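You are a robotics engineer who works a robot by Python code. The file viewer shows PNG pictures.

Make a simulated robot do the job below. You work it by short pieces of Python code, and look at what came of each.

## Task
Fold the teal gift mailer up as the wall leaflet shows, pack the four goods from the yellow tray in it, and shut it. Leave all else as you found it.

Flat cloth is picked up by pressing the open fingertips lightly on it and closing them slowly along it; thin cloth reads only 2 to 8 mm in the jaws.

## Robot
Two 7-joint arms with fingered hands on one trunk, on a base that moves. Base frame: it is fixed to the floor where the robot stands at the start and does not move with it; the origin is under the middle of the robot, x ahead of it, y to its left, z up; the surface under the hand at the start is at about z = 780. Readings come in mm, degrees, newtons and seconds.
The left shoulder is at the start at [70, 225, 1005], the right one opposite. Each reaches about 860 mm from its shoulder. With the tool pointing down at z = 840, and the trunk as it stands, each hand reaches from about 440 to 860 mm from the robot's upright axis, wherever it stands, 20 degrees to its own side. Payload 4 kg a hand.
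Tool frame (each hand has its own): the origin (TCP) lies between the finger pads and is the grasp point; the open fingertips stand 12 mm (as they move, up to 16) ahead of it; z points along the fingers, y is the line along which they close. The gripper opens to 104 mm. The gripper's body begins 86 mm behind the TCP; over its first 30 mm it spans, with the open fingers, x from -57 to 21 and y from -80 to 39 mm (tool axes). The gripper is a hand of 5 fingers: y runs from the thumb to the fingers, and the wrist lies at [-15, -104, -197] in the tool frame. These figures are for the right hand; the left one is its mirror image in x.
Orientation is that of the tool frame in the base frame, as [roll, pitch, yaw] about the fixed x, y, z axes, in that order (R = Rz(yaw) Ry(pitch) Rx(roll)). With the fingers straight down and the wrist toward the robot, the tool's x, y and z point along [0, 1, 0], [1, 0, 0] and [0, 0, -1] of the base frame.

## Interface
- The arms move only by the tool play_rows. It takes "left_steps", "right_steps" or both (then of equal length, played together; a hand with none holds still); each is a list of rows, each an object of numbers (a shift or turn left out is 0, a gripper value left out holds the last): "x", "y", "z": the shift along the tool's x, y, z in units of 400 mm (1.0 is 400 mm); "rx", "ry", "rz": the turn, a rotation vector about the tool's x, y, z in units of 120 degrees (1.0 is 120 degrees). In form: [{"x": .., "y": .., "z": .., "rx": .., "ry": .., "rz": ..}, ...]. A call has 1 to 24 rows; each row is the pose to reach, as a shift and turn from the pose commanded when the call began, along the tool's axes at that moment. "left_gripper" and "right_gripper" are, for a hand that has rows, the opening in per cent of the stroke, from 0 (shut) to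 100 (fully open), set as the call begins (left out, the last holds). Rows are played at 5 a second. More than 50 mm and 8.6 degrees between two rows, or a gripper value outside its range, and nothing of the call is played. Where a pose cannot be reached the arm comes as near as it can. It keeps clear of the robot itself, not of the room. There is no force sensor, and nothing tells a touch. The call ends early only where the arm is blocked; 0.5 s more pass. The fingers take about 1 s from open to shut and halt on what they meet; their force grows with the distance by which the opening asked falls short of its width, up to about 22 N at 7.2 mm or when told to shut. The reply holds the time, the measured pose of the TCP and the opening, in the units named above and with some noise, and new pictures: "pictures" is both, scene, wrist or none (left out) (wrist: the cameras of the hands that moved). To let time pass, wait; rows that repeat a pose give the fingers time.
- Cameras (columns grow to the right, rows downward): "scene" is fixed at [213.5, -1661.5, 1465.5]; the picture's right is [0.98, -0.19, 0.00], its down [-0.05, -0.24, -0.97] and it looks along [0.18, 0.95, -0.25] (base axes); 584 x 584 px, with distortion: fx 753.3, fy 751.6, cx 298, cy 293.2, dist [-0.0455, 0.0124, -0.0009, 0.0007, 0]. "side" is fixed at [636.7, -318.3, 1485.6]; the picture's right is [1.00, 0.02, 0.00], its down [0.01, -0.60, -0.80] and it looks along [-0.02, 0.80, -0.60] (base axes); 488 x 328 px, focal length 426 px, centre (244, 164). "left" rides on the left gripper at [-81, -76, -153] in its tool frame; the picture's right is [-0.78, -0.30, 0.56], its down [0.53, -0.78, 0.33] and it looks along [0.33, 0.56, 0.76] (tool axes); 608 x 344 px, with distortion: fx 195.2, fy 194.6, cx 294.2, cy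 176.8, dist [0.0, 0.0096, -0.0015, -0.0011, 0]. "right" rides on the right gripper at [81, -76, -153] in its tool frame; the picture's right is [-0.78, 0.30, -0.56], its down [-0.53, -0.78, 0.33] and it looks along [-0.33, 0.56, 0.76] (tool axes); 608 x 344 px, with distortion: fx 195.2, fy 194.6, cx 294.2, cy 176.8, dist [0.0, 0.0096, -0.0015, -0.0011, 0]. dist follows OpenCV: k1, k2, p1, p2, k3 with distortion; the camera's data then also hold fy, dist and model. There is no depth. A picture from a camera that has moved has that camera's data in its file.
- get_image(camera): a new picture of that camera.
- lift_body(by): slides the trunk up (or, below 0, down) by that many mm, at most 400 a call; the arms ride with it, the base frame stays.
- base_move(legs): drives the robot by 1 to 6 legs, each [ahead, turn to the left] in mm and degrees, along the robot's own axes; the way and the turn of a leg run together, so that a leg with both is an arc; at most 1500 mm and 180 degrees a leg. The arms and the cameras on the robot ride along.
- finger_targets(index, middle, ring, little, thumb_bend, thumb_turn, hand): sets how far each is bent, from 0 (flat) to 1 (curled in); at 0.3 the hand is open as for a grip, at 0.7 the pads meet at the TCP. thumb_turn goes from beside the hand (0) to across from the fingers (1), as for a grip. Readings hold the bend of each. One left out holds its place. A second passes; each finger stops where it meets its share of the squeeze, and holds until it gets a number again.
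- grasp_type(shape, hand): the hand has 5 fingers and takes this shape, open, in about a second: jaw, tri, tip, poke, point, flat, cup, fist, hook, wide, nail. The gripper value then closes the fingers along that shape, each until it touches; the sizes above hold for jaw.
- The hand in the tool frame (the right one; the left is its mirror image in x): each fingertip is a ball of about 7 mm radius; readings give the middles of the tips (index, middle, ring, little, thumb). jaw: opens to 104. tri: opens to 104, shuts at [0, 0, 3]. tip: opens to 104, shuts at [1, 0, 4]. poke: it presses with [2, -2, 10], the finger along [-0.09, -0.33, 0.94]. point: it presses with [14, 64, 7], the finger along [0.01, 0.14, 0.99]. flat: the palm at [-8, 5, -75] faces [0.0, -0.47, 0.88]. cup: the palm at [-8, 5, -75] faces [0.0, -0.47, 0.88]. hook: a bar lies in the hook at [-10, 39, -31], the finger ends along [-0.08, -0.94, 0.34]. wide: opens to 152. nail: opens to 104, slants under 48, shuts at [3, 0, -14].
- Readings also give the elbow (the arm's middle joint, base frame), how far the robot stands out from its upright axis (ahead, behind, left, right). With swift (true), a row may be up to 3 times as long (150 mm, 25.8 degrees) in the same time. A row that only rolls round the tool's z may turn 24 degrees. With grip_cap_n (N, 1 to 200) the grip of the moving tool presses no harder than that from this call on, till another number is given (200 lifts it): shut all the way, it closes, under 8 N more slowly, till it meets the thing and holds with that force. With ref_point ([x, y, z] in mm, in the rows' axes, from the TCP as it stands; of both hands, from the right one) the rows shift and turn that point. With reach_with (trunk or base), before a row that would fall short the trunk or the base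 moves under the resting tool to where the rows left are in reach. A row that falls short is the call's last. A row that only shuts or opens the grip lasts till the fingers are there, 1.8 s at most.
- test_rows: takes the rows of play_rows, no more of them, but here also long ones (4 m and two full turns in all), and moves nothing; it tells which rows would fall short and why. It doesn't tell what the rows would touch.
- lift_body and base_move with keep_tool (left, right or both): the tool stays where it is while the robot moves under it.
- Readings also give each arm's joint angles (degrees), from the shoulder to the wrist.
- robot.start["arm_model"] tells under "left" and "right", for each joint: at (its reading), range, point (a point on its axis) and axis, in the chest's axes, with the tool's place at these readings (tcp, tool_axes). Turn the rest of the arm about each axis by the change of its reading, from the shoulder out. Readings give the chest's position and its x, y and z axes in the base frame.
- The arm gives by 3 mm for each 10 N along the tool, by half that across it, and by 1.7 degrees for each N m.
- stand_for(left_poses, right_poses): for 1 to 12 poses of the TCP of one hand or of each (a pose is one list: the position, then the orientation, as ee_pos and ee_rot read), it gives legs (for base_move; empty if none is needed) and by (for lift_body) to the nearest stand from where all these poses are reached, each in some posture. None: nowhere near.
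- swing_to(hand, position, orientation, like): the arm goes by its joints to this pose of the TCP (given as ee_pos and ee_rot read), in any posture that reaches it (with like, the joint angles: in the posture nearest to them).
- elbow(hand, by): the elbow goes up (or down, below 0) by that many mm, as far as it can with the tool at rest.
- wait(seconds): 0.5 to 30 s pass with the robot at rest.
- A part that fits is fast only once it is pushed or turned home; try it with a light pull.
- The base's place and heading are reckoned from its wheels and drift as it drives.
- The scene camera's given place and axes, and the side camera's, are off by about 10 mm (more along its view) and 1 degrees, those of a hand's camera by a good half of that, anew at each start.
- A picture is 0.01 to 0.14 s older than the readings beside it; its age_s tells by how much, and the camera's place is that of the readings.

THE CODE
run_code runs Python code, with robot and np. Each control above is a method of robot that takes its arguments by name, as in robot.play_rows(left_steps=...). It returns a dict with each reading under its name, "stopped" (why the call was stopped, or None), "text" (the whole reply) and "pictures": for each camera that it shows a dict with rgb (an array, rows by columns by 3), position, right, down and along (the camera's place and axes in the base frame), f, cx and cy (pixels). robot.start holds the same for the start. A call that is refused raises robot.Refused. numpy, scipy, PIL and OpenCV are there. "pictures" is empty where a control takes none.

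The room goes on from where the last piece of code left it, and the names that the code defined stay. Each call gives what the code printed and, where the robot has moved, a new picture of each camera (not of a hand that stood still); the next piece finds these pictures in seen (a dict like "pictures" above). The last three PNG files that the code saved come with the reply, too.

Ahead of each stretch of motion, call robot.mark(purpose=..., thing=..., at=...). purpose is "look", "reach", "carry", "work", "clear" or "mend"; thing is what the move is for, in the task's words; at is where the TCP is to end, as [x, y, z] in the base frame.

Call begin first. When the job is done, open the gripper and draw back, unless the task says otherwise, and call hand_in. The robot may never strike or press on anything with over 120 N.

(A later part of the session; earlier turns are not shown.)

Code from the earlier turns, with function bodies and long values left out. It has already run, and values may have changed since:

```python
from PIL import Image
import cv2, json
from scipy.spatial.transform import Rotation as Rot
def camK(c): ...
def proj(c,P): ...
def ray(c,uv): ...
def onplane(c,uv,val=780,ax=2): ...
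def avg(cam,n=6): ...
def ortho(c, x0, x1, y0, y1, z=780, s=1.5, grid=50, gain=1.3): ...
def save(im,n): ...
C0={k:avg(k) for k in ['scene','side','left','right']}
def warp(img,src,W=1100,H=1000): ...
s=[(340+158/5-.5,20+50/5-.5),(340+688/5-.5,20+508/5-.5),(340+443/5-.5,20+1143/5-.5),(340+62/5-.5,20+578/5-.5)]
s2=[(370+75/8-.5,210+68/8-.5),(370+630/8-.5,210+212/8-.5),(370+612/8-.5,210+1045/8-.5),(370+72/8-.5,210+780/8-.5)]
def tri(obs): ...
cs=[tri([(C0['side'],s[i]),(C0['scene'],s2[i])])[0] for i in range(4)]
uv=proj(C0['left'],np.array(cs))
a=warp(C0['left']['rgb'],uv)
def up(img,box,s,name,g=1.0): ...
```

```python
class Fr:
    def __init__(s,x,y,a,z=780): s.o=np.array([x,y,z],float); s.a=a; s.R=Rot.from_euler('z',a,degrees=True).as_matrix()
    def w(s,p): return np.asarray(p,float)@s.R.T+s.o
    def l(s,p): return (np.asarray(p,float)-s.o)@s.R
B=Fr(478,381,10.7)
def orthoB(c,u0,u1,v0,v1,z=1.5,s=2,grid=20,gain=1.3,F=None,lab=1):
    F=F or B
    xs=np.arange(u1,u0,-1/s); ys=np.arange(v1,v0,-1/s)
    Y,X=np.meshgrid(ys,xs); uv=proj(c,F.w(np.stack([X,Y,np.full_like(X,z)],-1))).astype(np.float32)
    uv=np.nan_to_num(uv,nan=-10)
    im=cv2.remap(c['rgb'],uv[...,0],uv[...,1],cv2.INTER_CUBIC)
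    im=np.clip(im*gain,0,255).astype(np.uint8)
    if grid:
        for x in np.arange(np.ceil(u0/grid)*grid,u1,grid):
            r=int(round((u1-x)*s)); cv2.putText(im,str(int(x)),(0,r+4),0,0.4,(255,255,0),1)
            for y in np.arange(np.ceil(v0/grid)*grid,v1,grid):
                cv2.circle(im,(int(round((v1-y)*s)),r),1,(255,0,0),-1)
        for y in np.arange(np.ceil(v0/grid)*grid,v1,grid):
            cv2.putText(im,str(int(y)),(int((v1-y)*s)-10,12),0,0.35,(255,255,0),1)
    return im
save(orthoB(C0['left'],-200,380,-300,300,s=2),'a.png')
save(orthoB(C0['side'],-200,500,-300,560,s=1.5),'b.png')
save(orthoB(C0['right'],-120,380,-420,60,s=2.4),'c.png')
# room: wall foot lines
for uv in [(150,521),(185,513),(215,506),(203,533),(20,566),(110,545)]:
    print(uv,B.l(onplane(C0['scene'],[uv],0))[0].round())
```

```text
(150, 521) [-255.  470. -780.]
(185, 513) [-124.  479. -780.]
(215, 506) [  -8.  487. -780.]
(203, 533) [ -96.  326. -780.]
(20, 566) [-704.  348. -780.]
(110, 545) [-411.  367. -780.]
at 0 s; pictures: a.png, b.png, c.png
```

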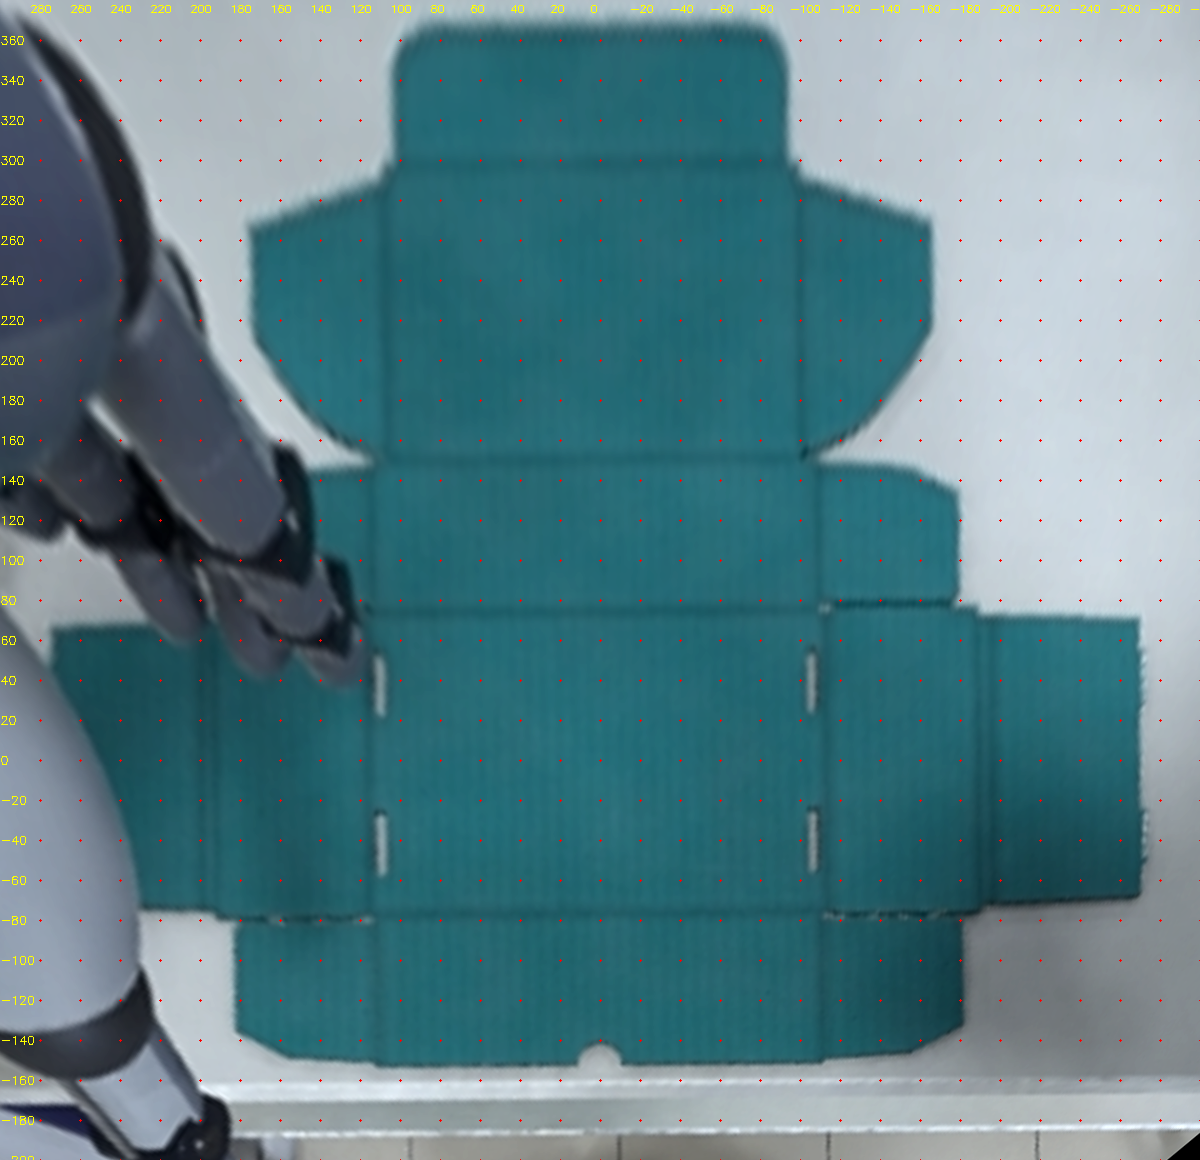

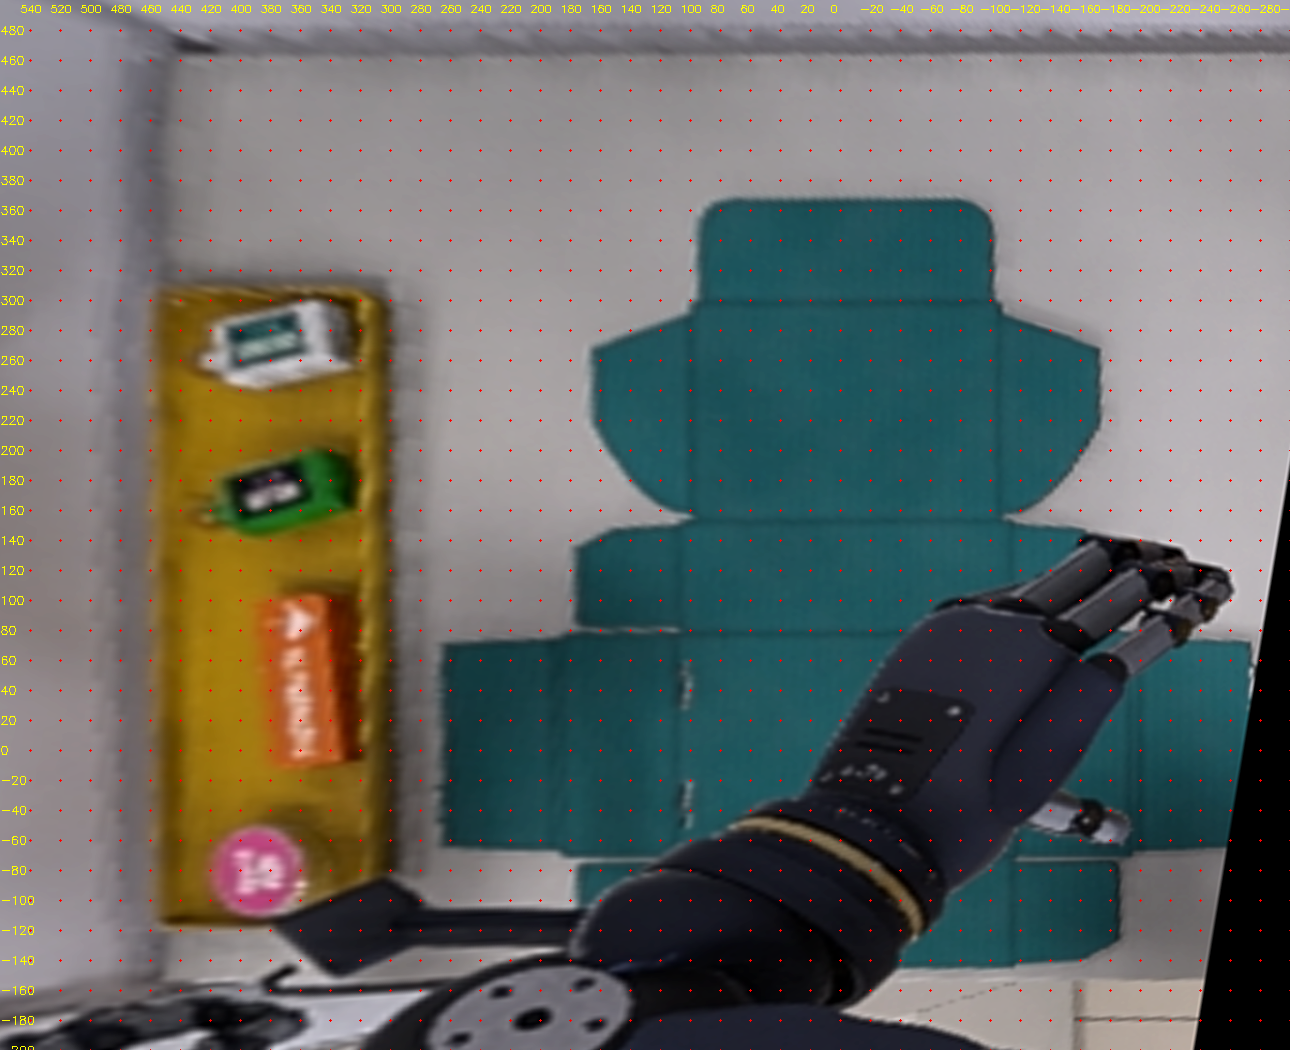

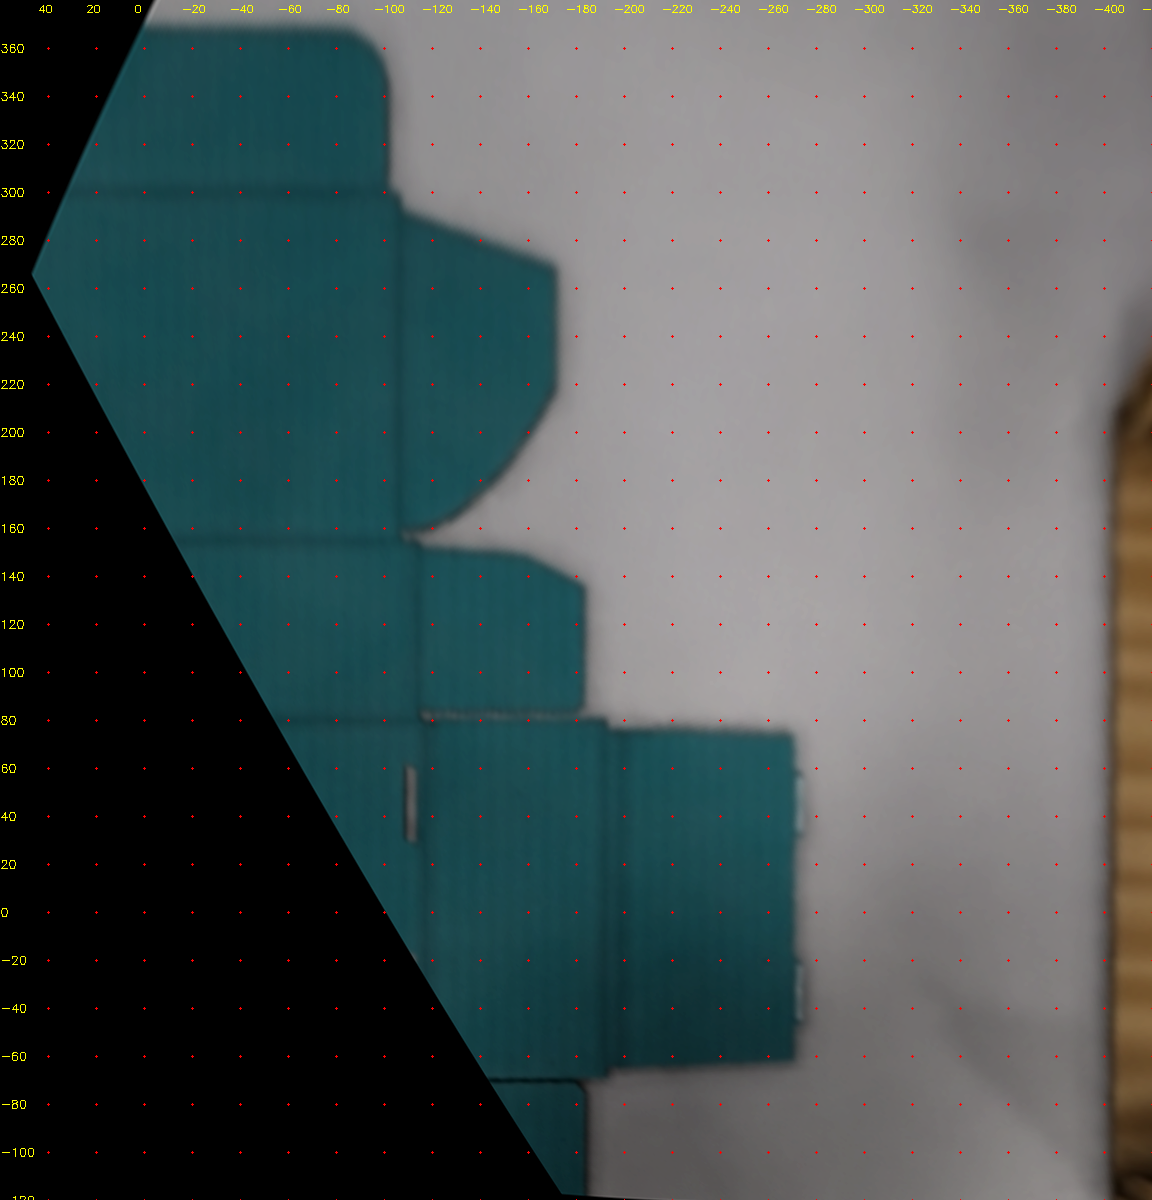

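```python
from scipy.optimize import least_squares
AM=robot.start['arm_model']
def rotm(a,t):
    K=np.array([[0,-a[2],a[1]],[a[2],0,-a[0]],[-a[1],a[0],0]]); return np.eye(3)+np.sin(t)*K+(1-np.cos(t))*K@K
AMn={h:dict(at=np.array(m['at']),rng=np.array(m['range']),pt=np.array(m['point']),ax=np.array(m['axis'])/np.linalg.norm(m['axis'],axis=1,keepdims=True),tcp=np.array(m['tcp']),R=np.array(m['tool_axes']).T) for h,m in AM.items()}
def fk(h,q):
    m=AMn[h];R=np.eye(3);t=np.zeros(3);pts=[];axs=[]
    for i in range(7):
        pts.append(R@m['pt'][i]+t); axs.append(R@m['ax'][i])
        Ri=rotm(m['ax'][i],np.radians(q[i]-m['at'][i])); ti=m['pt'][i]-Ri@m['pt'][i]
        t=R@ti+t;R=R@Ri
    return R@m['tcp']+t,R@m['R'],np.array(pts),np.array(axs)
def ik(h,p,R,q0,it=60,mid=0.0):
    m=AMn[h];q=np.array(q0,float);lo,hi=m['rng'].T
    for k in range(it):
        pp,RR,pts,axs=fk(h,q)
        e=np.r_[p-pp,200*Rot.from_matrix(R@RR.T).as_rotvec()]
        J=np.vstack([np.cross(axs,pp-pts).T,200*axs.T])
        n=np.linalg.norm(e)
        if n<0.3 and (mid==0 or k>25): break
        if n>80:e*=80/n
        w=np.ones(7)
        for _ in range(2):
            Jw=J*w; Ji=Jw.T@np.linalg.inv(Jw@Jw.T+100*np.eye(6)); dq=Ji@e
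            if mid and k<25:
                g=-((q-(lo+hi)/2)/((hi-lo)/2))**5*mid; dq+=w*((np.eye(7)-Ji@Jw)@g)
            bad=((q+np.degrees(dq)<lo)|(q+np.degrees(dq)>hi))
            if not bad.any():break
            w[bad]=0
        q=np.clip(q+np.degrees(dq),lo,hi)
    return q,n,pts
def Rt(psi,pitch=0,roll=0,F=None):
    # psi: heading of tool y in box frame; pitch>0: fingers point forward; roll>0: fingers point to tool +x
    F=F or B
    R0=np.array([[0,1,0],[1,0,0],[0,0,-1.]]).T
    return F.R@Rot.from_euler('z',psi,degrees=True).as_matrix()@R0@Rot.from_euler('x',-pitch,degrees=True).as_matrix()@Rot.from_euler('y',roll,degrees=True).as_matrix()
print(Rt(0,30).round(2))
q0={h:AMn[h]['at'] for h in AMn}
tests=[('left',(-40,30,5),-30,0),('left',(0,30,5),-80,0),('left',(-90,180,10),0,0),('left',(-90,180,40),0,30),('left',(0,60,40),-80,10),('left',(100,100,200),-70,30),('left',(-130,120,40),-20,0),
('right',(230,-200,5),80,0),('right',(50,-190,180),80,40),('right',(-180,-50,0),30,0),('right',(-90,-280,5),0,0),('right',(-90,-280,40),0,30),('right',(0,-140,40),80,10),('right',(0,-40,5),70,0),('right',(-30,60,5),50,0),('right',(100,-200,40),60,0),
('left',(-80,380,20),0,0),('left',(50,360,20),0,0),('left',(170,370,20),0,0),('left',(270,370,20),0,0)]
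def evalstand(u,v,hd,dz,tests=tests,verbose=True):
    o=B.w([u,v,0]); Cf=Fr(o[0],o[1],B.a+hd,1004.4+dz)
    out=[]
    for h,p,psi,pit in tests:
        q,n,pts=ik(h,Cf.l(B.w(p)),Cf.R.T@Rt(psi,pit),q0[h],80,0.1)
        lo,hi=AMn[h]['rng'].T; mg=np.minimum(q-lo,hi-q)
        el=B.l(Cf.w(pts[3]))
        out.append((n,mg.min()))
        if verbose: print(h[0],p,psi,pit,'err',round(n),'mg',round(mg.min()),'j',mg.argmin()+1,'elb',el.round(),q.round())
    return out
print(B.l([0,0,0]))
evalstand(-540,-170,10,120);print()
evalstand(-540,-286,25,120);
```

```text
[[-0.19  0.85  0.49]
 [ 0.98  0.16  0.09]
 [ 0.    0.5  -0.87]]
[-540.42789721 -285.62683333 -780.        ]
l (-40, 30, 5) -30 0 err 55 mg 1 j 2 elb [-294.  279.  471.] [-60. 146.  27. 115.  21. -12.  97.]
l (0, 30, 5) -80 0 err 79 mg 0 j 5 elb [-288.  285.  447.] [-65. 145.  34. 100. 164. -20. -89.]
l (-90, 180, 10) 0 0 err 0 mg 27 j 4 elb [-448.  372.  242.] [ 45.  65. -63. 117.  41. -57.  47.]
l (-90, 180, 40) 0 30 err 0 mg 18 j 4 elb [-573.  273.   97.] [-11.  41.  -5. 126.  16. -41.  26.]
l (0, 60, 40) -80 10 err 67 mg 0 j 2 elb [-285.  276.  461.] [-62. 147.  33.  94. 164. -27. -84.]
l (100, 100, 200) -70 30 err 94 mg 0 j 5 elb [-319.  299.  477.] [-57. 140.  45.  84. 164. -34. -72.]
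l (-130, 120, 40) -20 0 err 0 mg 9 j 1 elb [-372.  347.  445.] [-57. 128.  25. 126.  33. -26.  78.]
r (230, -200, 5) 80 0 err 46 mg 0 j 3 elb [-103. -393.  320.] [  89.   14. -147.   33. -162.  -45.  -98.]
r (50, -190, 180) 80 40 err 0 mg 12 j 3 elb [-176. -578.  411.] [ 110.   49. -135.   93. -147.  -36. -122.]
r (-180, -50, 0) 30 0 err 0 mg 16 j 5 elb [-105. -364.  296.] [  83.   10. -114.  122. -148.   80.  -75.]
r (-90, -280, 5) 0 0 err 0 mg 10 j 5 elb [-188. -595.  284.] [  75.   54. -106.  134. -154.   82.  -78.]
r (-90, -280, 40) 0 30 err 38 mg 0 j 3 elb [-106. -378.  400.] [ 103.   11. -147.  138. -151.  107.  -23.]
r (0, -140, 40) 80 10 err 0 mg 0 j 3 elb [-126. -461.  438.] [ 111.   26. -147.   97. -148.  -13. -114.]
r (0, -40, 5) 70 0 err 0 mg 3 j 7 elb [-108. -425.  301.] [  83.   21. -105.   86. -103.   35. -169.]
r (-30, 60, 5) 50 0 err 0 mg 27 j 2 elb [-110. -326.  291.] [  82.    4. -105.   81. -127.   48. -125.]
r (100, -200, 40) 60 0 err 94 mg 0 j 7 elb [-141. -492.  455.] [  96.   48. -110.   86. -102.   35. -172.]
l (-80, 380, 20) 0 0 err 0 mg 54 j 4 elb [-493.  362.  202.] [ 19.  63. -16.  90.  66. -57.  -3.]
l (50, 360, 20) 0 0 err 78 mg 0 j 5 elb [-292.  293.  438.] [-66. 142.  14.  72. 164.  -9. -32.]
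l (170, 370, 20) 0 0 err 112 mg 0 j 2 elb [-284.  282.  446.] [-65. 147.  14.  68. 164.  -5. -30.]
l (270, 370, 20) 0 0 err 196 mg 0 j 2 elb [-289.  280.  460.] [-62. 147.  -4.  65. 164.   1. -42.]

l (-40, 30, 5) -30 0 err 81 mg 0 j 1 elb [-415.  221.  442.] [-66. 144.  36. 104.  82.  -5.  21.]
l (0, 30, 5) -80 0 err 139 mg 0 j 5 elb [-415.  220.  445.] [ -65.  145.   38.   97.  164.  -24. -101.]
l (-90, 180, 10) 0 0 err 11 mg 0 j 2 elb [-408.  215.  448.] [-65. 147.  23.  95.  45.  -7.  81.]
l (-90, 180, 40) 0 30 err 0 mg 40 j 4 elb [-589.  217.  155.] [ 23.  52. -35. 104.  40. -27.  16.]
l (0, 60, 40) -80 10 err 123 mg 0 j 2 elb [-407.  211.  458.] [-63. 147.  39.  92. 161. -30. -94.]
l (100, 100, 200) -70 30 err 156 mg 0 j 5 elb [-423.  209.  481.] [-58. 146.  49.  82. 164. -32. -78.]
l (-130, 120, 40) -20 0 err 0 mg 2 j 1 elb [-447.  237.  442.] [-64. 139.  32. 104.  99. -11.   6.]
r (230, -200, 5) 80 0 err 220 mg 0 j 4 elb [-109. -357.  189.] [  69.    9. -146.    2. -164.  -74.  -81.]
r (50, -190, 180) 80 40 err 0 mg 16 j 3 elb [-110. -643.  393.] [ 110.   61. -131.  105. -139.  -19. -131.]
r (-180, -50, 0) 30 0 err 0 mg 24 j 5 elb [ -77. -336.  311.] [  86.    6. -114.  111. -140.   82.  -67.]
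r (-90, -280, 5) 0 0 err 0 mg 10 j 4 elb [ -70. -563.  299.] [  81.   46. -114.  134. -148.   93.  -58.]
r (-90, -280, 40) 0 30 err 1 mg 0 j 3 elb [ -63. -374.  369.] [  97.   12. -147.  138. -150.  115.  -14.]
r (0, -140, 40) 80 10 err 0 mg 0 j 7 elb [ -64. -553.  348.] [  93.   44. -117.  102. -100.   18. -172.]
r (0, -40, 5) 70 0 err 0 mg 20 j 7 elb [ -55. -436.  300.] [  83.   24. -105.   85. -113.   38. -152.]
r (-30, 60, 5) 50 0 err 0 mg 27 j 2 elb [ -84. -327.  291.] [  82.    4. -104.   72. -127.   50. -120.]
r (100, -200, 40) 60 0 err 0 mg 4 j 7 elb [ -71. -570.  309.] [  82.   48.  -97.   89. -103.   40. -168.]
l (-80, 380, 20) 0 0 err 296 mg 0 j 2 elb [-413.  219.  447.] [-64. 147.   7.  62. 164. -29. -92.]
l (50, 360, 20) 0 0 err 120 mg 0 j 1 elb [-406.  216.  442.] [-66. 147.  22.  70. 164.  -7. -40.]
l (170, 370, 20) 0 0 err 236 mg 0 j 2 elb [-417.  211.  470.] [-60. 147.  21.  75. 164.  -2. -40.]
l (270, 370, 20) 0 0 err 296 mg 0 j 2 elb [-406.  214.  448.] [-65. 147.  29.  70. 164.  -1. -41.]
at 0 s; pictures: none, as the robot has not moved
```

```python
Z={}
for h in AMn:
    p,R,pts,axs=fk(h,np.zeros(7)); Z[h]=dict(p=p,R=R,pts=pts,ax=axs)
    print(h,p.round(),pts.round(),axs.round(2),sep='\n')
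def sp1(a,p,q):
    p=p-a*(a@p);q=q-a*(a@q); return np.arctan2(a@np.cross(p,q),p@q)
def dec3(a1,a2,a3,R):
    p=a3;q=R@a3;c=a1@a2
    al=(c*(a2@p)-a1@q)/(c*c-1);be=(c*(a1@q)-a2@p)/(c*c-1);n=np.cross(a1,a2)
    g2=(1-al*al-be*be-2*al*be*c)/(n@n); out=[]
    for s in (1,-1):
        z=al*a1+be*a2+s*np.sqrt(max(g2,0))*n
        t2=sp1(a2,p,z);t1=sp1(a1,z,q)
        R3=(rotm(a1,t1)@rotm(a2,t2)).T@R; t3=sp1(a3,a2,R3@a2)
        out.append(np.degrees([t1,t2,t3]))
    return out
def allik(h,p,R,step=10):
    z=Z[h];S=z['pts'][1];W0=z['pts'][5];E0=z['pts'][3];a=z['ax'];lo,hi=AMn[h]['rng'].T
    Rw=R@z['R'].T; W=p+Rw@(W0-z['p']); d=np.linalg.norm(W-S)
    if 'tab' not in z:
        t=np.linspace(-10,170,361); z['tab']=(t,np.array([np.linalg.norm(E0+rotm(a[3],np.radians(x))@(W0-E0)-S) for x in t]))
    t,D=z['tab'];i=D.argmax()
    if d>D[i]: return []
    q4=np.interp(-d,-D[i:],t[i:]);R4=rotm(a[3],np.radians(q4));w=E0+R4@(W0-E0)-S
    n=(W-S)/d;R0=Rot.align_vectors([n],[w/np.linalg.norm(w)])[0].as_matrix();out=[]
    for ph in range(0,360,step):
        Ru=rotm(n,np.radians(ph))@R0
        for s in dec3(a[0],a[1],a[2],Ru):
            if (s<lo[:3]).any() or (s>hi[:3]).any(): continue
            for wv in dec3(a[4],a[5],a[6],(Ru@R4).T@Rw):
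                q=np.r_[s,q4,wv];mg=np.minimum(q-lo,hi-q).min()
                if mg>0: out.append((mg,q,S+Ru@(E0-S)))
    return out
def evalstand(u,v,hd,dz,tests=tests):
    o=B.w([u,v,0]); Cf=Fr(o[0],o[1],B.a+hd,1004.4+dz)
    for h,p,psi,pit,*ro in tests:
        sol=allik(h,Cf.l(B.w(p)),Cf.R.T@Rt(psi,pit,*ro))
        s=''
        for sg in (-1,1):
            ss=[x for x in sol if np.sign(x[1][5])==sg]
            if ss:
                mg,q,e=max(ss,key=lambda x:x[0]); s+=f' | n{len(ss)} mg{mg:.0f} elb{B.l(Cf.w(e)).round().astype(int)} q{q.round().astype(int)}'
            else: s+=' | none'
        print(h[0],p,psi,pit,s)
evalstand(-540,-170,10,120)
```

```text
left
[  35.  210. -860.]
[[  70.  155.    0.]
 [  70.  225.    0.]
 [  70.  225.  -99.]
 [  90.  225. -330.]
 [  70.  225. -429.]
 [  70.  225. -640.]
 [  70.  225. -695.]]
[[ 0. -1. -0.]
 [ 1.  0.  0.]
 [-0. -0.  1.]
 [ 0. -1. -0.]
 [-0. -0.  1.]
 [-0. -1. -0.]
 [-0. -0.  1.]]
right
[  35. -210. -860.]
[[  70. -155.    0.]
 [  70. -225.   -0.]
 [  70. -225.  -99.]
 [  90. -225. -330.]
 [  70. -225. -429.]
 [  70. -225. -640.]
 [  70. -225. -695.]]
[[ 0. -1. -0.]
 [-1.  0. -0.]
 [ 0.  0. -1.]
 [-0. -1. -0.]
 [-0.  0. -1.]
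 [-0. -1. -0.]
 [-0.  0. -1.]]
l (-40, 30, 5) -30 0  | n16 mg37 elb[-374  255  112] q[ 33  32 -40 107  44 -72   5] | n11 mg31 elb[-296  315  337] q[  90   43 -116  107 -126   34 -135]
l (0, 30, 5) -80 0  | n16 mg52 elb[-279  274  237] q[ 67  34 -77  75 103 -63 -59] | n17 mg53 elb[-271  279  267] q[ 74  34 -89  75 -68  57 119]
l (-90, 180, 10) 0 0  | n18 mg27 elb[-463  208   51] q[ 10  24  -2 117  26 -87   4] | n12 mg26 elb[-444  374  252] q[  49   66  -68  117 -138   56 -131]
l (-90, 180, 40) 0 30  | n19 mg18 elb[-541  105   18] q[ -7   7  14 126  30 -56 -19] | n13 mg15 elb[-520   62   14] q[  -5   -1   19  126 -149   61  152]
l (0, 60, 40) -80 10  | n15 mg48 elb[-304  294  227] q[ 63  38 -67  74 111 -67 -68] | n17 mg55 elb[-292  305  286] q[ 77  41 -92  74 -50  56 105]
l (100, 100, 200) -70 30  | n27 mg38 elb[-257  263  272] q[ 73  30 -52  48 122 -77 -72] | n27 mg46 elb[-261  280  327] q[ 86  34 -87  48 -27  68  98]
l (-130, 120, 40) -20 0  | n18 mg18 elb[-467  201   47] q[  9  23  -2 126  37 -94  -8] | n12 mg18 elb[-453  378  259] q[  49   68  -65  126 -128   55 -148]
r (230, -200, 5) 80 0  | none | none
r (50, -190, 180) 80 40  | n20 mg51 elb[-220 -544  152] q[ 39  39 -25  93 106 -58 -51] | n22 mg51 elb[-199 -607  286] q[ 72  56 -79  93 -28  35 103]
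r (-180, -50, 0) 30 0  | n19 mg22 elb[-103 -346  331] q[  89    7 -120  122   35  -76  112] | n12 mg21 elb[-108 -321  371] q[  97    3 -125  122 -143   70  -61]
r (-90, -280, 5) 0 0  | n16 mg10 elb[-434 -356   15] q[ -3  -4  -8 134 -14 -95  11] | n7 mg10 elb[-152 -553  369] q[  99   44 -134  134 -151   73  -61]
r (-90, -280, 40) 0 30  | n16 mg4 elb[-552 -380   36] q[-24  -3 -13 140 -28 -52  19] | n11 mg4 elb[-552 -380   36] q[ -24   -3  -13  140  152   52 -161]
r (0, -140, 40) 80 10  | n15 mg47 elb[-156 -546  269] q[ 73  43 -89  97  95 -36 -26] | n16 mg29 elb[-237 -443   85] q[  32   18  -23   97 -119   81  143]
r (0, -40, 5) 70 0  | n16 mg45 elb[-115 -433  265] q[ 76  22 -95  86  72 -42   8] | n10 mg15 elb[-232 -340   85] q[  35    1  -31   86 -145   82  157]
r (-30, 60, 5) 50 0  | n16 mg28 elb[-123 -336  235] q[ 71   5 -90  81  46 -57  45] | n13 mg28 elb[-123 -336  235] q[  71    5  -90   81 -134   57 -135]
r (100, -200, 40) 60 0  | n17 mg62 elb[-149 -526  256] q[ 70  39 -77  82  82 -51 -12] | n15 mg23 elb[-200 -409  111] q[  40   13  -16   82 -137   86  149]
l (-80, 380, 20) 0 0  | n33 mg54 elb[-493  363  206] q[ 19  63 -17  90  67 -57  -3] | n21 mg22 elb[-189  131  381] q[ 98  -1 123  90 121  66  67]
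l (50, 360, 20) 0 0  | n29 mg61 elb[-362  341  243] q[ 60  51 -60  63  73 -50  -4] | n19 mg21 elb[-187  134  361] q[ 95  -1 126  63 111  52  90]
l (170, 370, 20) 0 0  | none | none
l (270, 370, 20) 0 0  | none | none
at 0 s; pictures: none, as the robot has not moved
```

```python
up(C0['right']['rgb'],(255,130,385,300),7,'a.png',2.2)
up(C0['left']['rgb'],(225,130,355,310),7,'b.png',1.8)
up(C0['side']['rgb'],(130,200,280,328),8,'c.png',2.0)
```

```text
at 0 s; pictures: a.png, b.png, c.png
```

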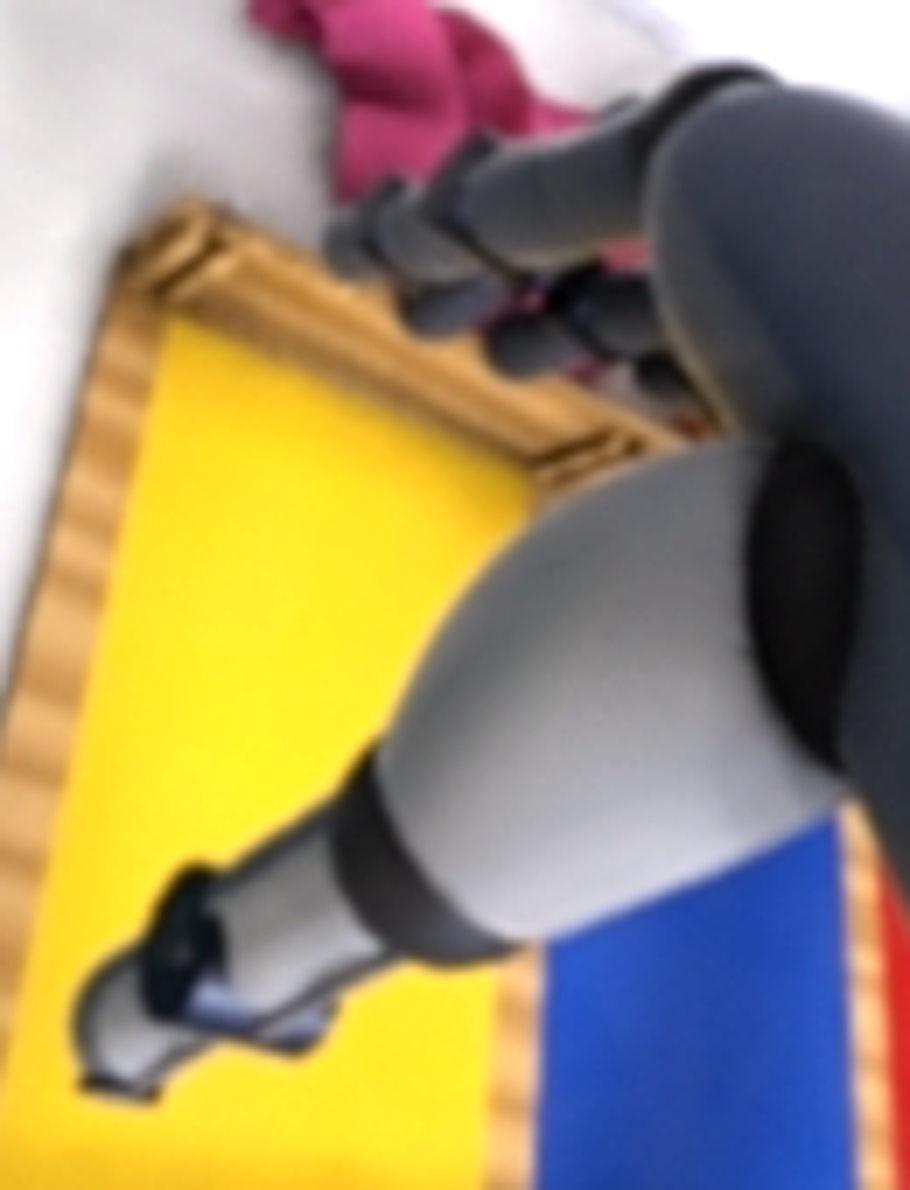

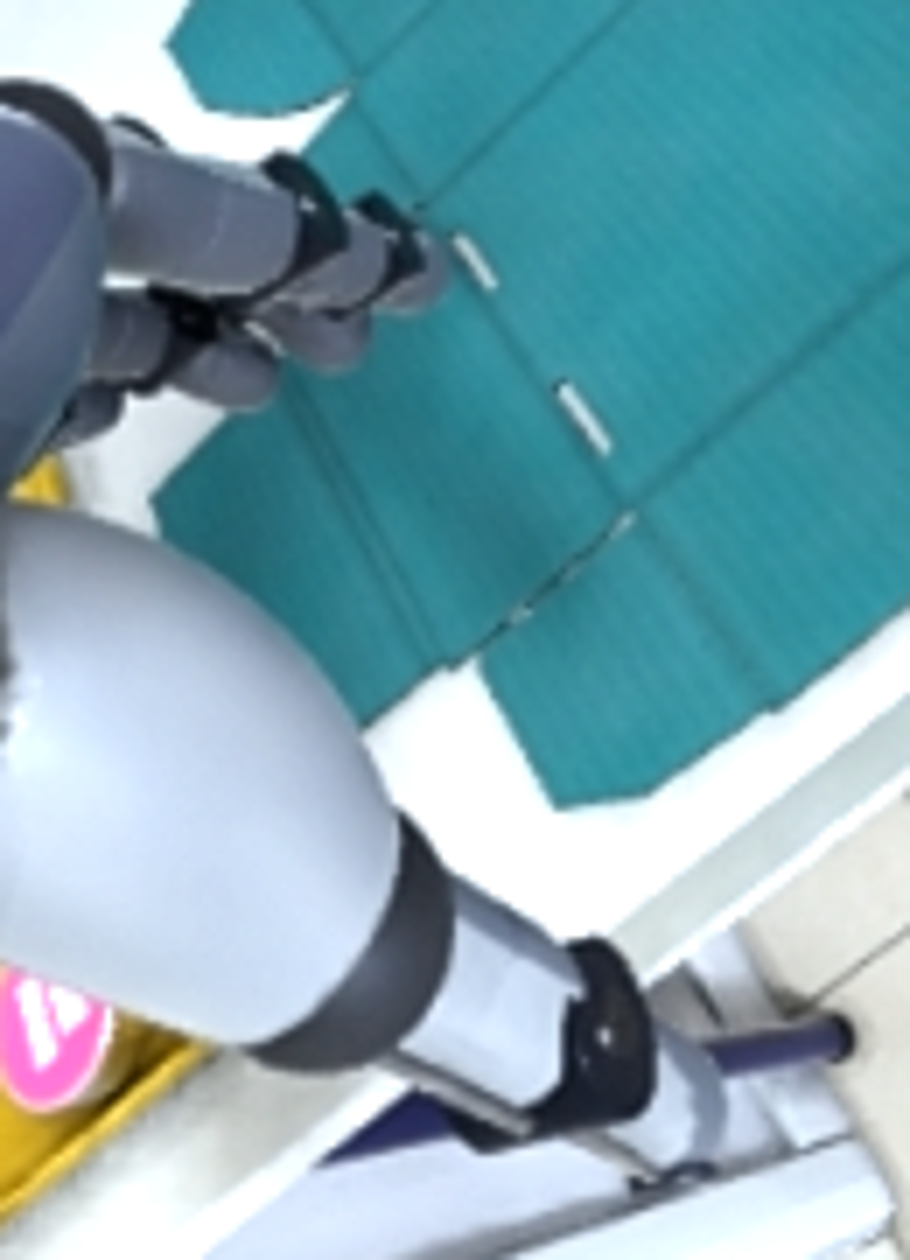

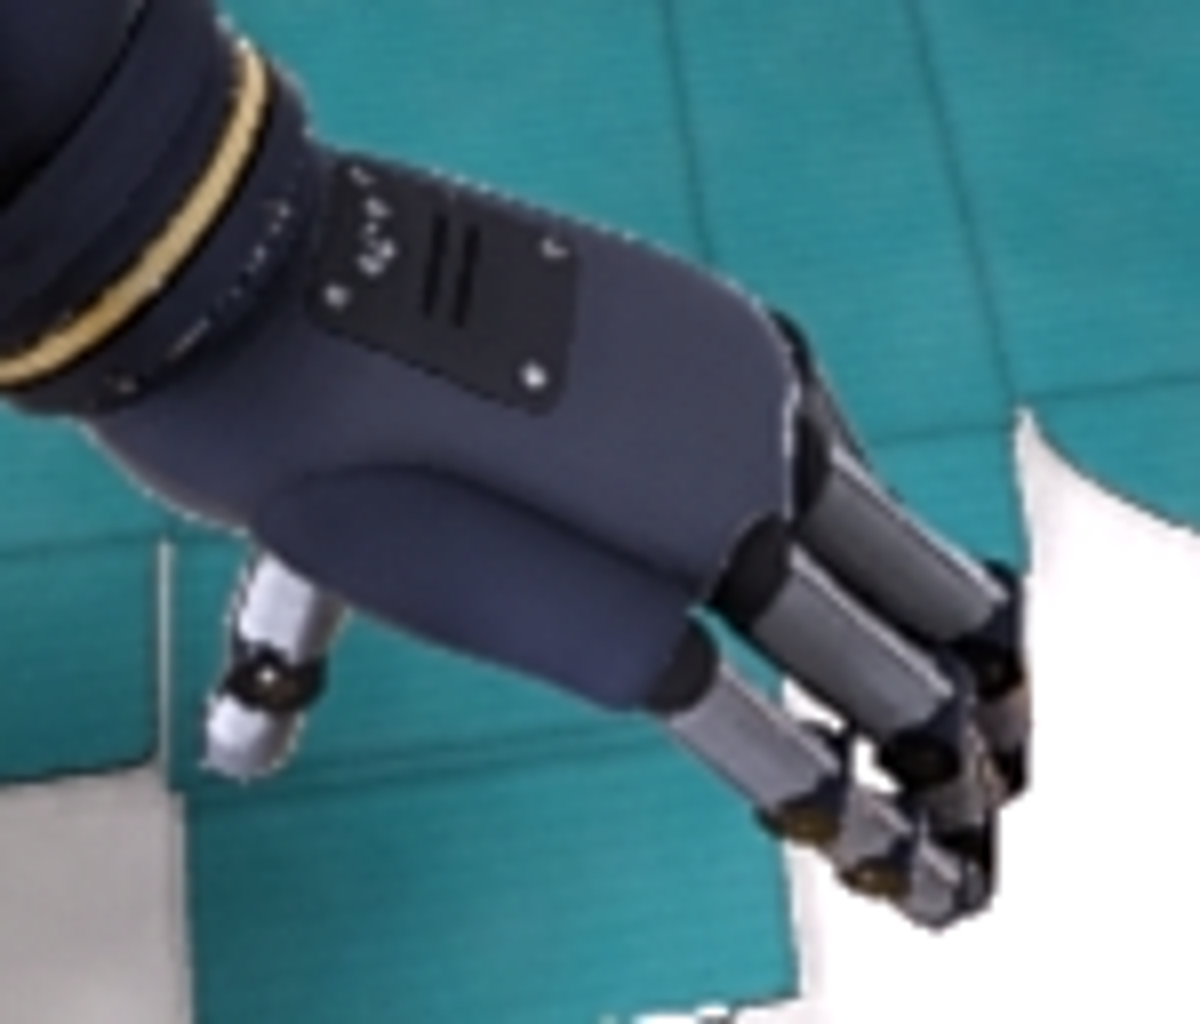

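```python
up(C0['scene']['rgb'],(0,420,300,584),4,'a.png',1.8)
up(C0['scene']['rgb'],(40,170,260,340),5,'b.png',1.8)
up(C0['side']['rgb'],(0,0,200,200),5,'c.png',1.6)
```

```text
at 0 s; pictures: a.png, b.png, c.png
```

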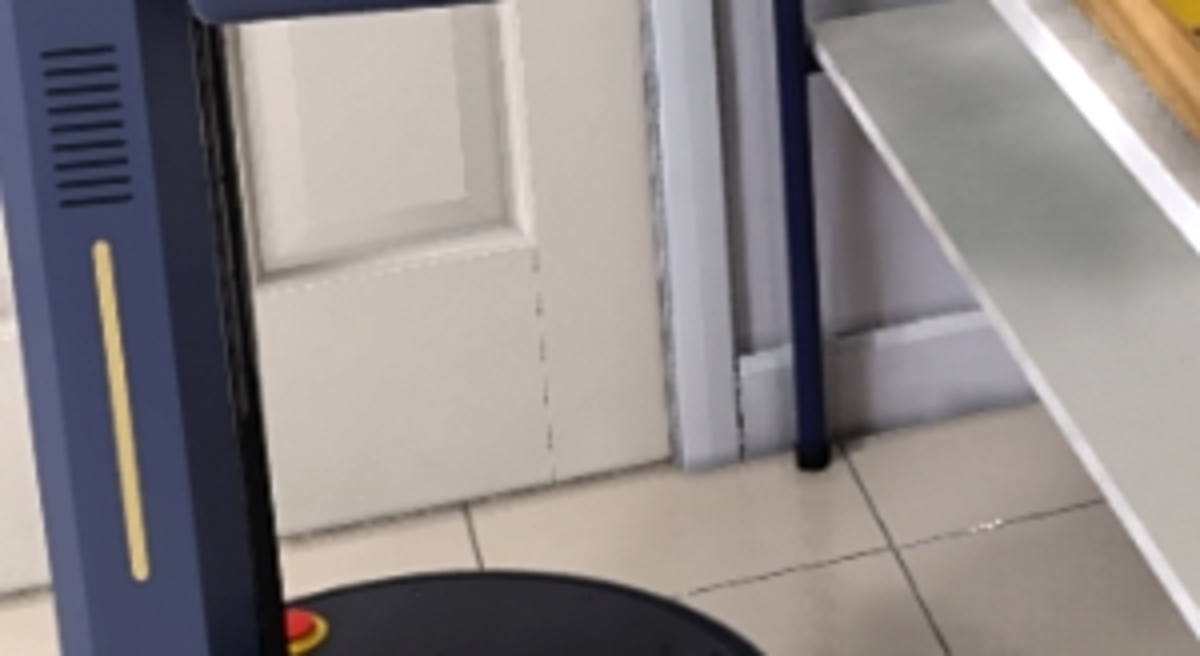

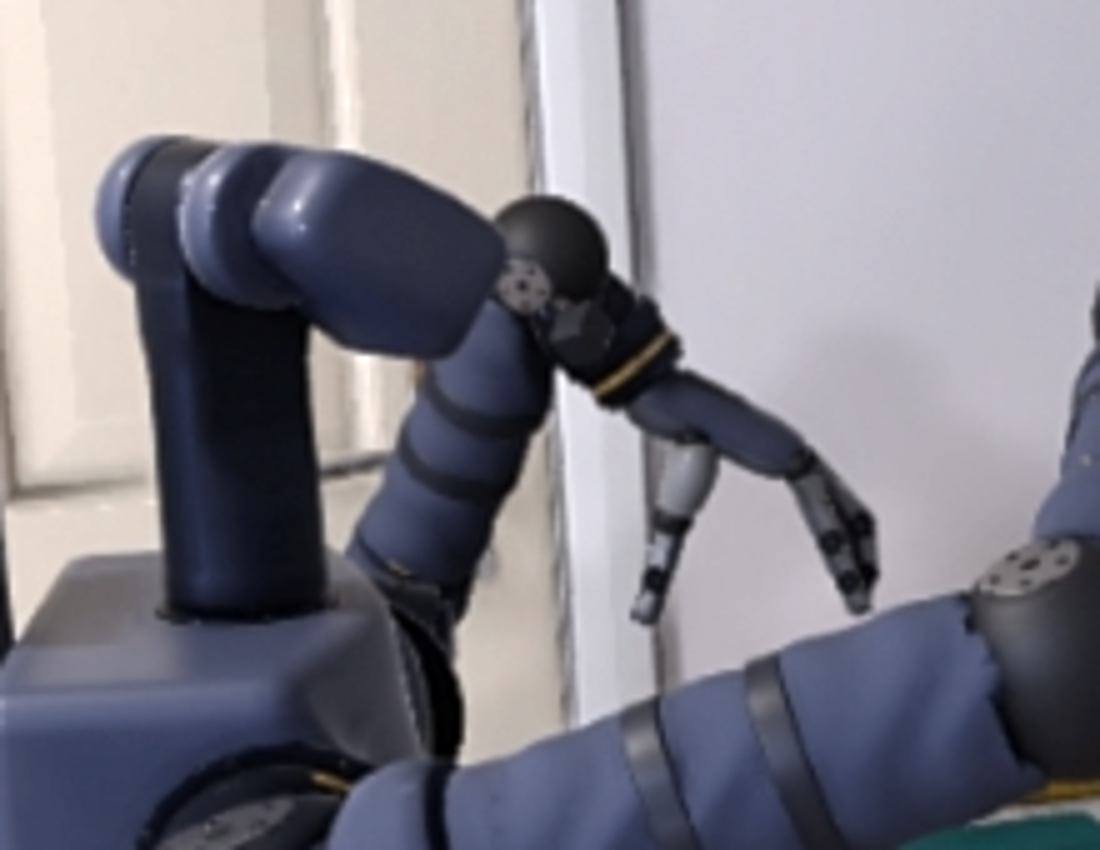

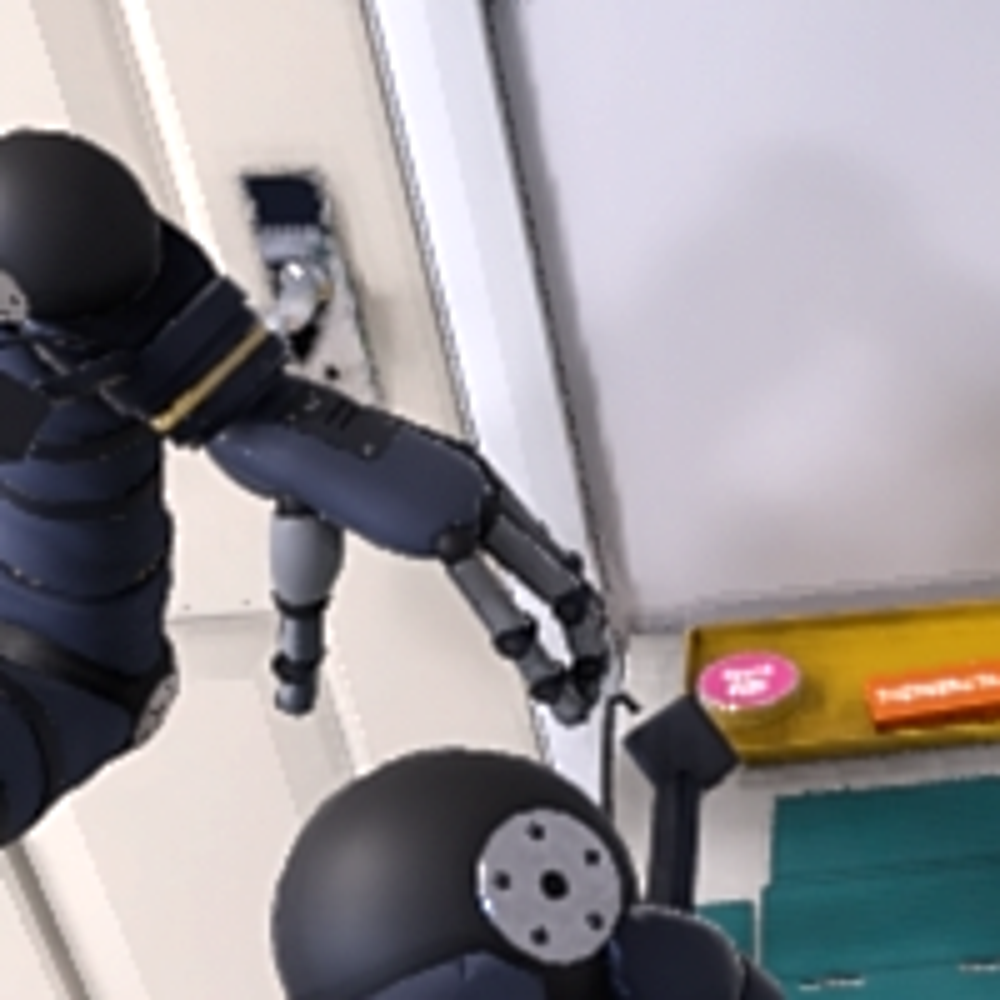

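```python
def onB(c,uv,val,ax,F=None):
    F=F or B
    t,v=ray(c,uv); t=F.l(t); v=v@F.R; s=(val-t[ax])/v[:,ax]; return t+v*s[:,None]
for uv in [(70,554.5),(138,541),(166,535),(180,537),(203,537),(230,527),(255,521)]:
    print(uv,onB(C0['scene'],[uv],-780,2).round())
print('handle',onB(C0['side'],[(59,55)],470,1).round(),onB(C0['side'],[(58,62)],410,1).round())
T=[('left',(-70,-10,5),-30,0),('left',(-30,-10,5),-80,0),('left',(-120,190,10),0,0),('left',(-120,190,10),0,35),('left',(-30,20,40),-80,10),('left',(70,60,200),-70,30),('left',(-160,80,40),-20,0),
('right',(200,-200,5),80,30),('right',(20,-190,180),80,40),('right',(-200,-50,0),30,0),('right',(-120,-280,5),20,0),('right',(-120,-280,40),20,35),('right',(-30,-140,40),80,10),('right',(-30,-80,5),70,0),('right',(-60,20,5),50,0),('right',(70,-200,40),60,0)]
evalstand(-540,-170,10,60,T);print();evalstand(-510,-275,22,60,T)
```

```text
(70, 554.5) [[-544.  357. -780.]]
(138, 541) [[-318.  357. -780.]]
(166, 535) [[-220.  360. -780.]]
(180, 537) [[-177.  330. -780.]]
(203, 537) [[-103.  302. -780.]]
(230, 527) [[   3.  329. -780.]]
(255, 521) [[  98.  334. -780.]]
handle [[-296.  470.  237.]] [[-287.  410.  241.]]
l (-70, -10, 5) -30 0  | n16 mg27 elb[-352  247   60] q[ 37  30 -41 117  43 -84  15] | n12 mg27 elb[-313  321  219] q[  74   45  -87  117 -126   57 -140]
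l (-30, -10, 5) -80 0  | n13 mg55 elb[-275  289  230] q[ 78  37 -87  89 107 -57 -46] | n14 mg41 elb[-268  288  266] q[  87   36 -100   89  -65   51  131]
l (-120, 190, 10) 0 0  | n19 mg18 elb[-469  265   26] q[ 12  36  -2 126  37 -93  13] | n13 mg18 elb[-484  332   93] q[  15   53  -14  126 -136   81 -153]
l (-120, 190, 10) 0 35  | n20 mg11 elb[-572  104  -38] q[-13   8  20 133  38 -54 -22] | n15 mg11 elb[-572  104  -38] q[ -13    8   20  133 -142   54  158]
l (-30, 20, 40) -80 10  | n12 mg49 elb[-307  315  215] q[ 73  43 -77  89 115 -60 -56] | n13 mg52 elb[-302  319  251] q[ 82  44 -91  89 -56  54 120]
l (70, 60, 200) -70 30  | n18 mg42 elb[-270  279  212] q[ 72  34 -47  65 117 -73 -57] | n22 mg54 elb[-284  304  288] q[ 90  40 -84  65 -33  61 111]
l (-160, 80, 40) -20 0  | n15 mg7 elb[-431  193   -9] q[  15   20   -5  137   37 -108    2] | n13 mg7 elb[-444  279   42] q[  19   38  -15  137 -134   96 -163]
r (200, -200, 5) 80 30  | n26 mg22 elb[-127 -392  158] q[ 64  12  -4  24  76 -79 -88] | n26 mg22 elb[-127 -392  158] q[  64   12   -4   24 -104   79   92]
r (20, -190, 180) 80 40  | n20 mg41 elb[-215 -602  173] q[ 54  54 -44 103 120 -45 -46] | n21 mg41 elb[-210 -624  293] q[ 94  61 -99 103 -16  29 102]
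r (-200, -50, 0) 30 0  | n19 mg16 elb[-136 -294  405] q[ 113   -3 -125  128   48  -65  127] | n14 mg16 elb[-136 -294  405] q[ 113   -3 -125  128 -132   65  -53]
r (-120, -280, 5) 20 0  | n18 mg0 elb[-399 -367  -44] q[   3   -1   -2  144    4 -109   -5] | n13 mg0 elb[-180 -522  444] q[ -51  145   21  144 -157   50  -56]
r (-120, -280, 40) 20 35  | none | none
r (-30, -140, 40) 80 10  | n16 mg37 elb[-154 -559  282] q[  90   46 -103  107   98  -32  -16] | n16 mg20 elb[-239 -408   17] q[  31   12  -16  107 -124   95  149]
r (-30, -80, 5) 70 0  | n17 mg42 elb[-120 -483  249] q[ 83  32 -96 102  73 -46  15] | n13 mg15 elb[-117 -441  363] q[ 107   23 -127  102  -95   22 -157]
r (-60, 20, 5) 50 0  | n17 mg36 elb[-109 -380  215] q[ 78  13 -91  98  49 -63  52] | n14 mg36 elb[-103 -376  254] q[  85   13  -99   98 -127   57 -122]
r (70, -200, 40) 60 0  | n17 mg52 elb[-150 -550  259] q[ 84  44 -90  92  87 -49  -3] | n9 mg16 elb[-195 -413   57] q[  42   14  -15   92 -136   96  156]

l (-70, -10, 5) -30 0  | n17 mg33 elb[-406  180   71] q[ 40  31 -40 111  53 -80   0] | n12 mg20 elb[-358  235  351] q[ 107   38 -127  111 -107   27 -149]
l (-30, -10, 5) -80 0  | n13 mg49 elb[-321  210  230] q[ 79  31 -87  79 114 -66 -63] | n14 mg49 elb[-321  210  230] q[ 79  31 -87  79 -66  66 117]
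l (-120, 190, 10) 0 0  | n23 mg34 elb[-506  215   75] q[ 25  44 -14 110  51 -80   5] | n16 mg23 elb[-504  288  315] q[ 106   66 -124  110 -111   36 -146]
l (-120, 190, 10) 0 35  | n24 mg27 elb[-541   45  -35] q[  0  14  20 117  54 -60 -34] | n21 mg27 elb[-509   13  -41] q[   4    6   25  117 -129   67  140]
l (-30, 20, 40) -80 10  | n13 mg43 elb[-342  224  218] q[ 75  35 -78  75 121 -72 -71] | n15 mg48 elb[-340  228  249] q[ 83  36 -90  75 -49  67 105]
l (70, 60, 200) -70 30  | n22 mg30 elb[-279  174  265] q[ 85  22 -62  38 131 -85 -75] | n25 mg36 elb[-285  179  322] q[  98   23 -105   38   -9   79   93]
l (-160, 80, 40) -20 0  | n15 mg18 elb[-498  200   60] q[ 24  41 -14 126  58 -90   0] | n12 mg18 elb[-477  262  407] q[ -48  126   28  126 -108   22 -145]
r (200, -200, 5) 80 30  | n27 mg57 elb[ -91 -536  110] q[ 48  34 -35  62 105 -55 -66] | n26 mg60 elb[ -60 -567  201] q[ 70  44 -84  62 -29  39  97]
r (20, -190, 180) 80 40  | n18 mg26 elb[-175 -445   11] q[ 29  10   8 118  69 -88 -28] | n20 mg26 elb[-119 -683  292] q[ 94  68 -99 118 -45  12 132]
r (-200, -50, 0) 30 0  | n14 mg22 elb[ -60 -322  263] q[  87    1 -105  119   46  -93  114] | n12 mg22 elb[ -60 -322  263] q[  87    1 -105  119 -134   93  -66]
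r (-120, -280, 5) 20 0  | none | none
r (-120, -280, 40) 20 35  | none | none
r (-30, -140, 40) 80 10  | n17 mg28 elb[ -52 -569  322] q[ 101   45 -116  116   69  -25   26] | n14 mg19 elb[ -54 -551  364] q[ 110   40 -128  116 -115   17 -144]
r (-30, -80, 5) 70 0  | n16 mg39 elb[ -31 -482  287] q[  92   30 -107  105   63  -43   41] | n13 mg33 elb[ -31 -482  287] q[  92   30 -107  105 -117   43 -139]
r (-60, 20, 5) 50 0  | n16 mg33 elb[ -50 -373  212] q[ 77  10 -90  94  45 -69  62] | n13 mg33 elb[ -44 -368  250] q[  84   10  -98   94 -130   64 -112]
r (70, -200, 40) 60 0  | n19 mg40 elb[ -58 -589  300] q[  95   49 -105  104   76  -43   24] | n13 mg19 elb[ -58 -577  340] q[ 106   46 -119  104 -100   35 -153]
at 0 s; pictures: none, as the robot has not moved
```

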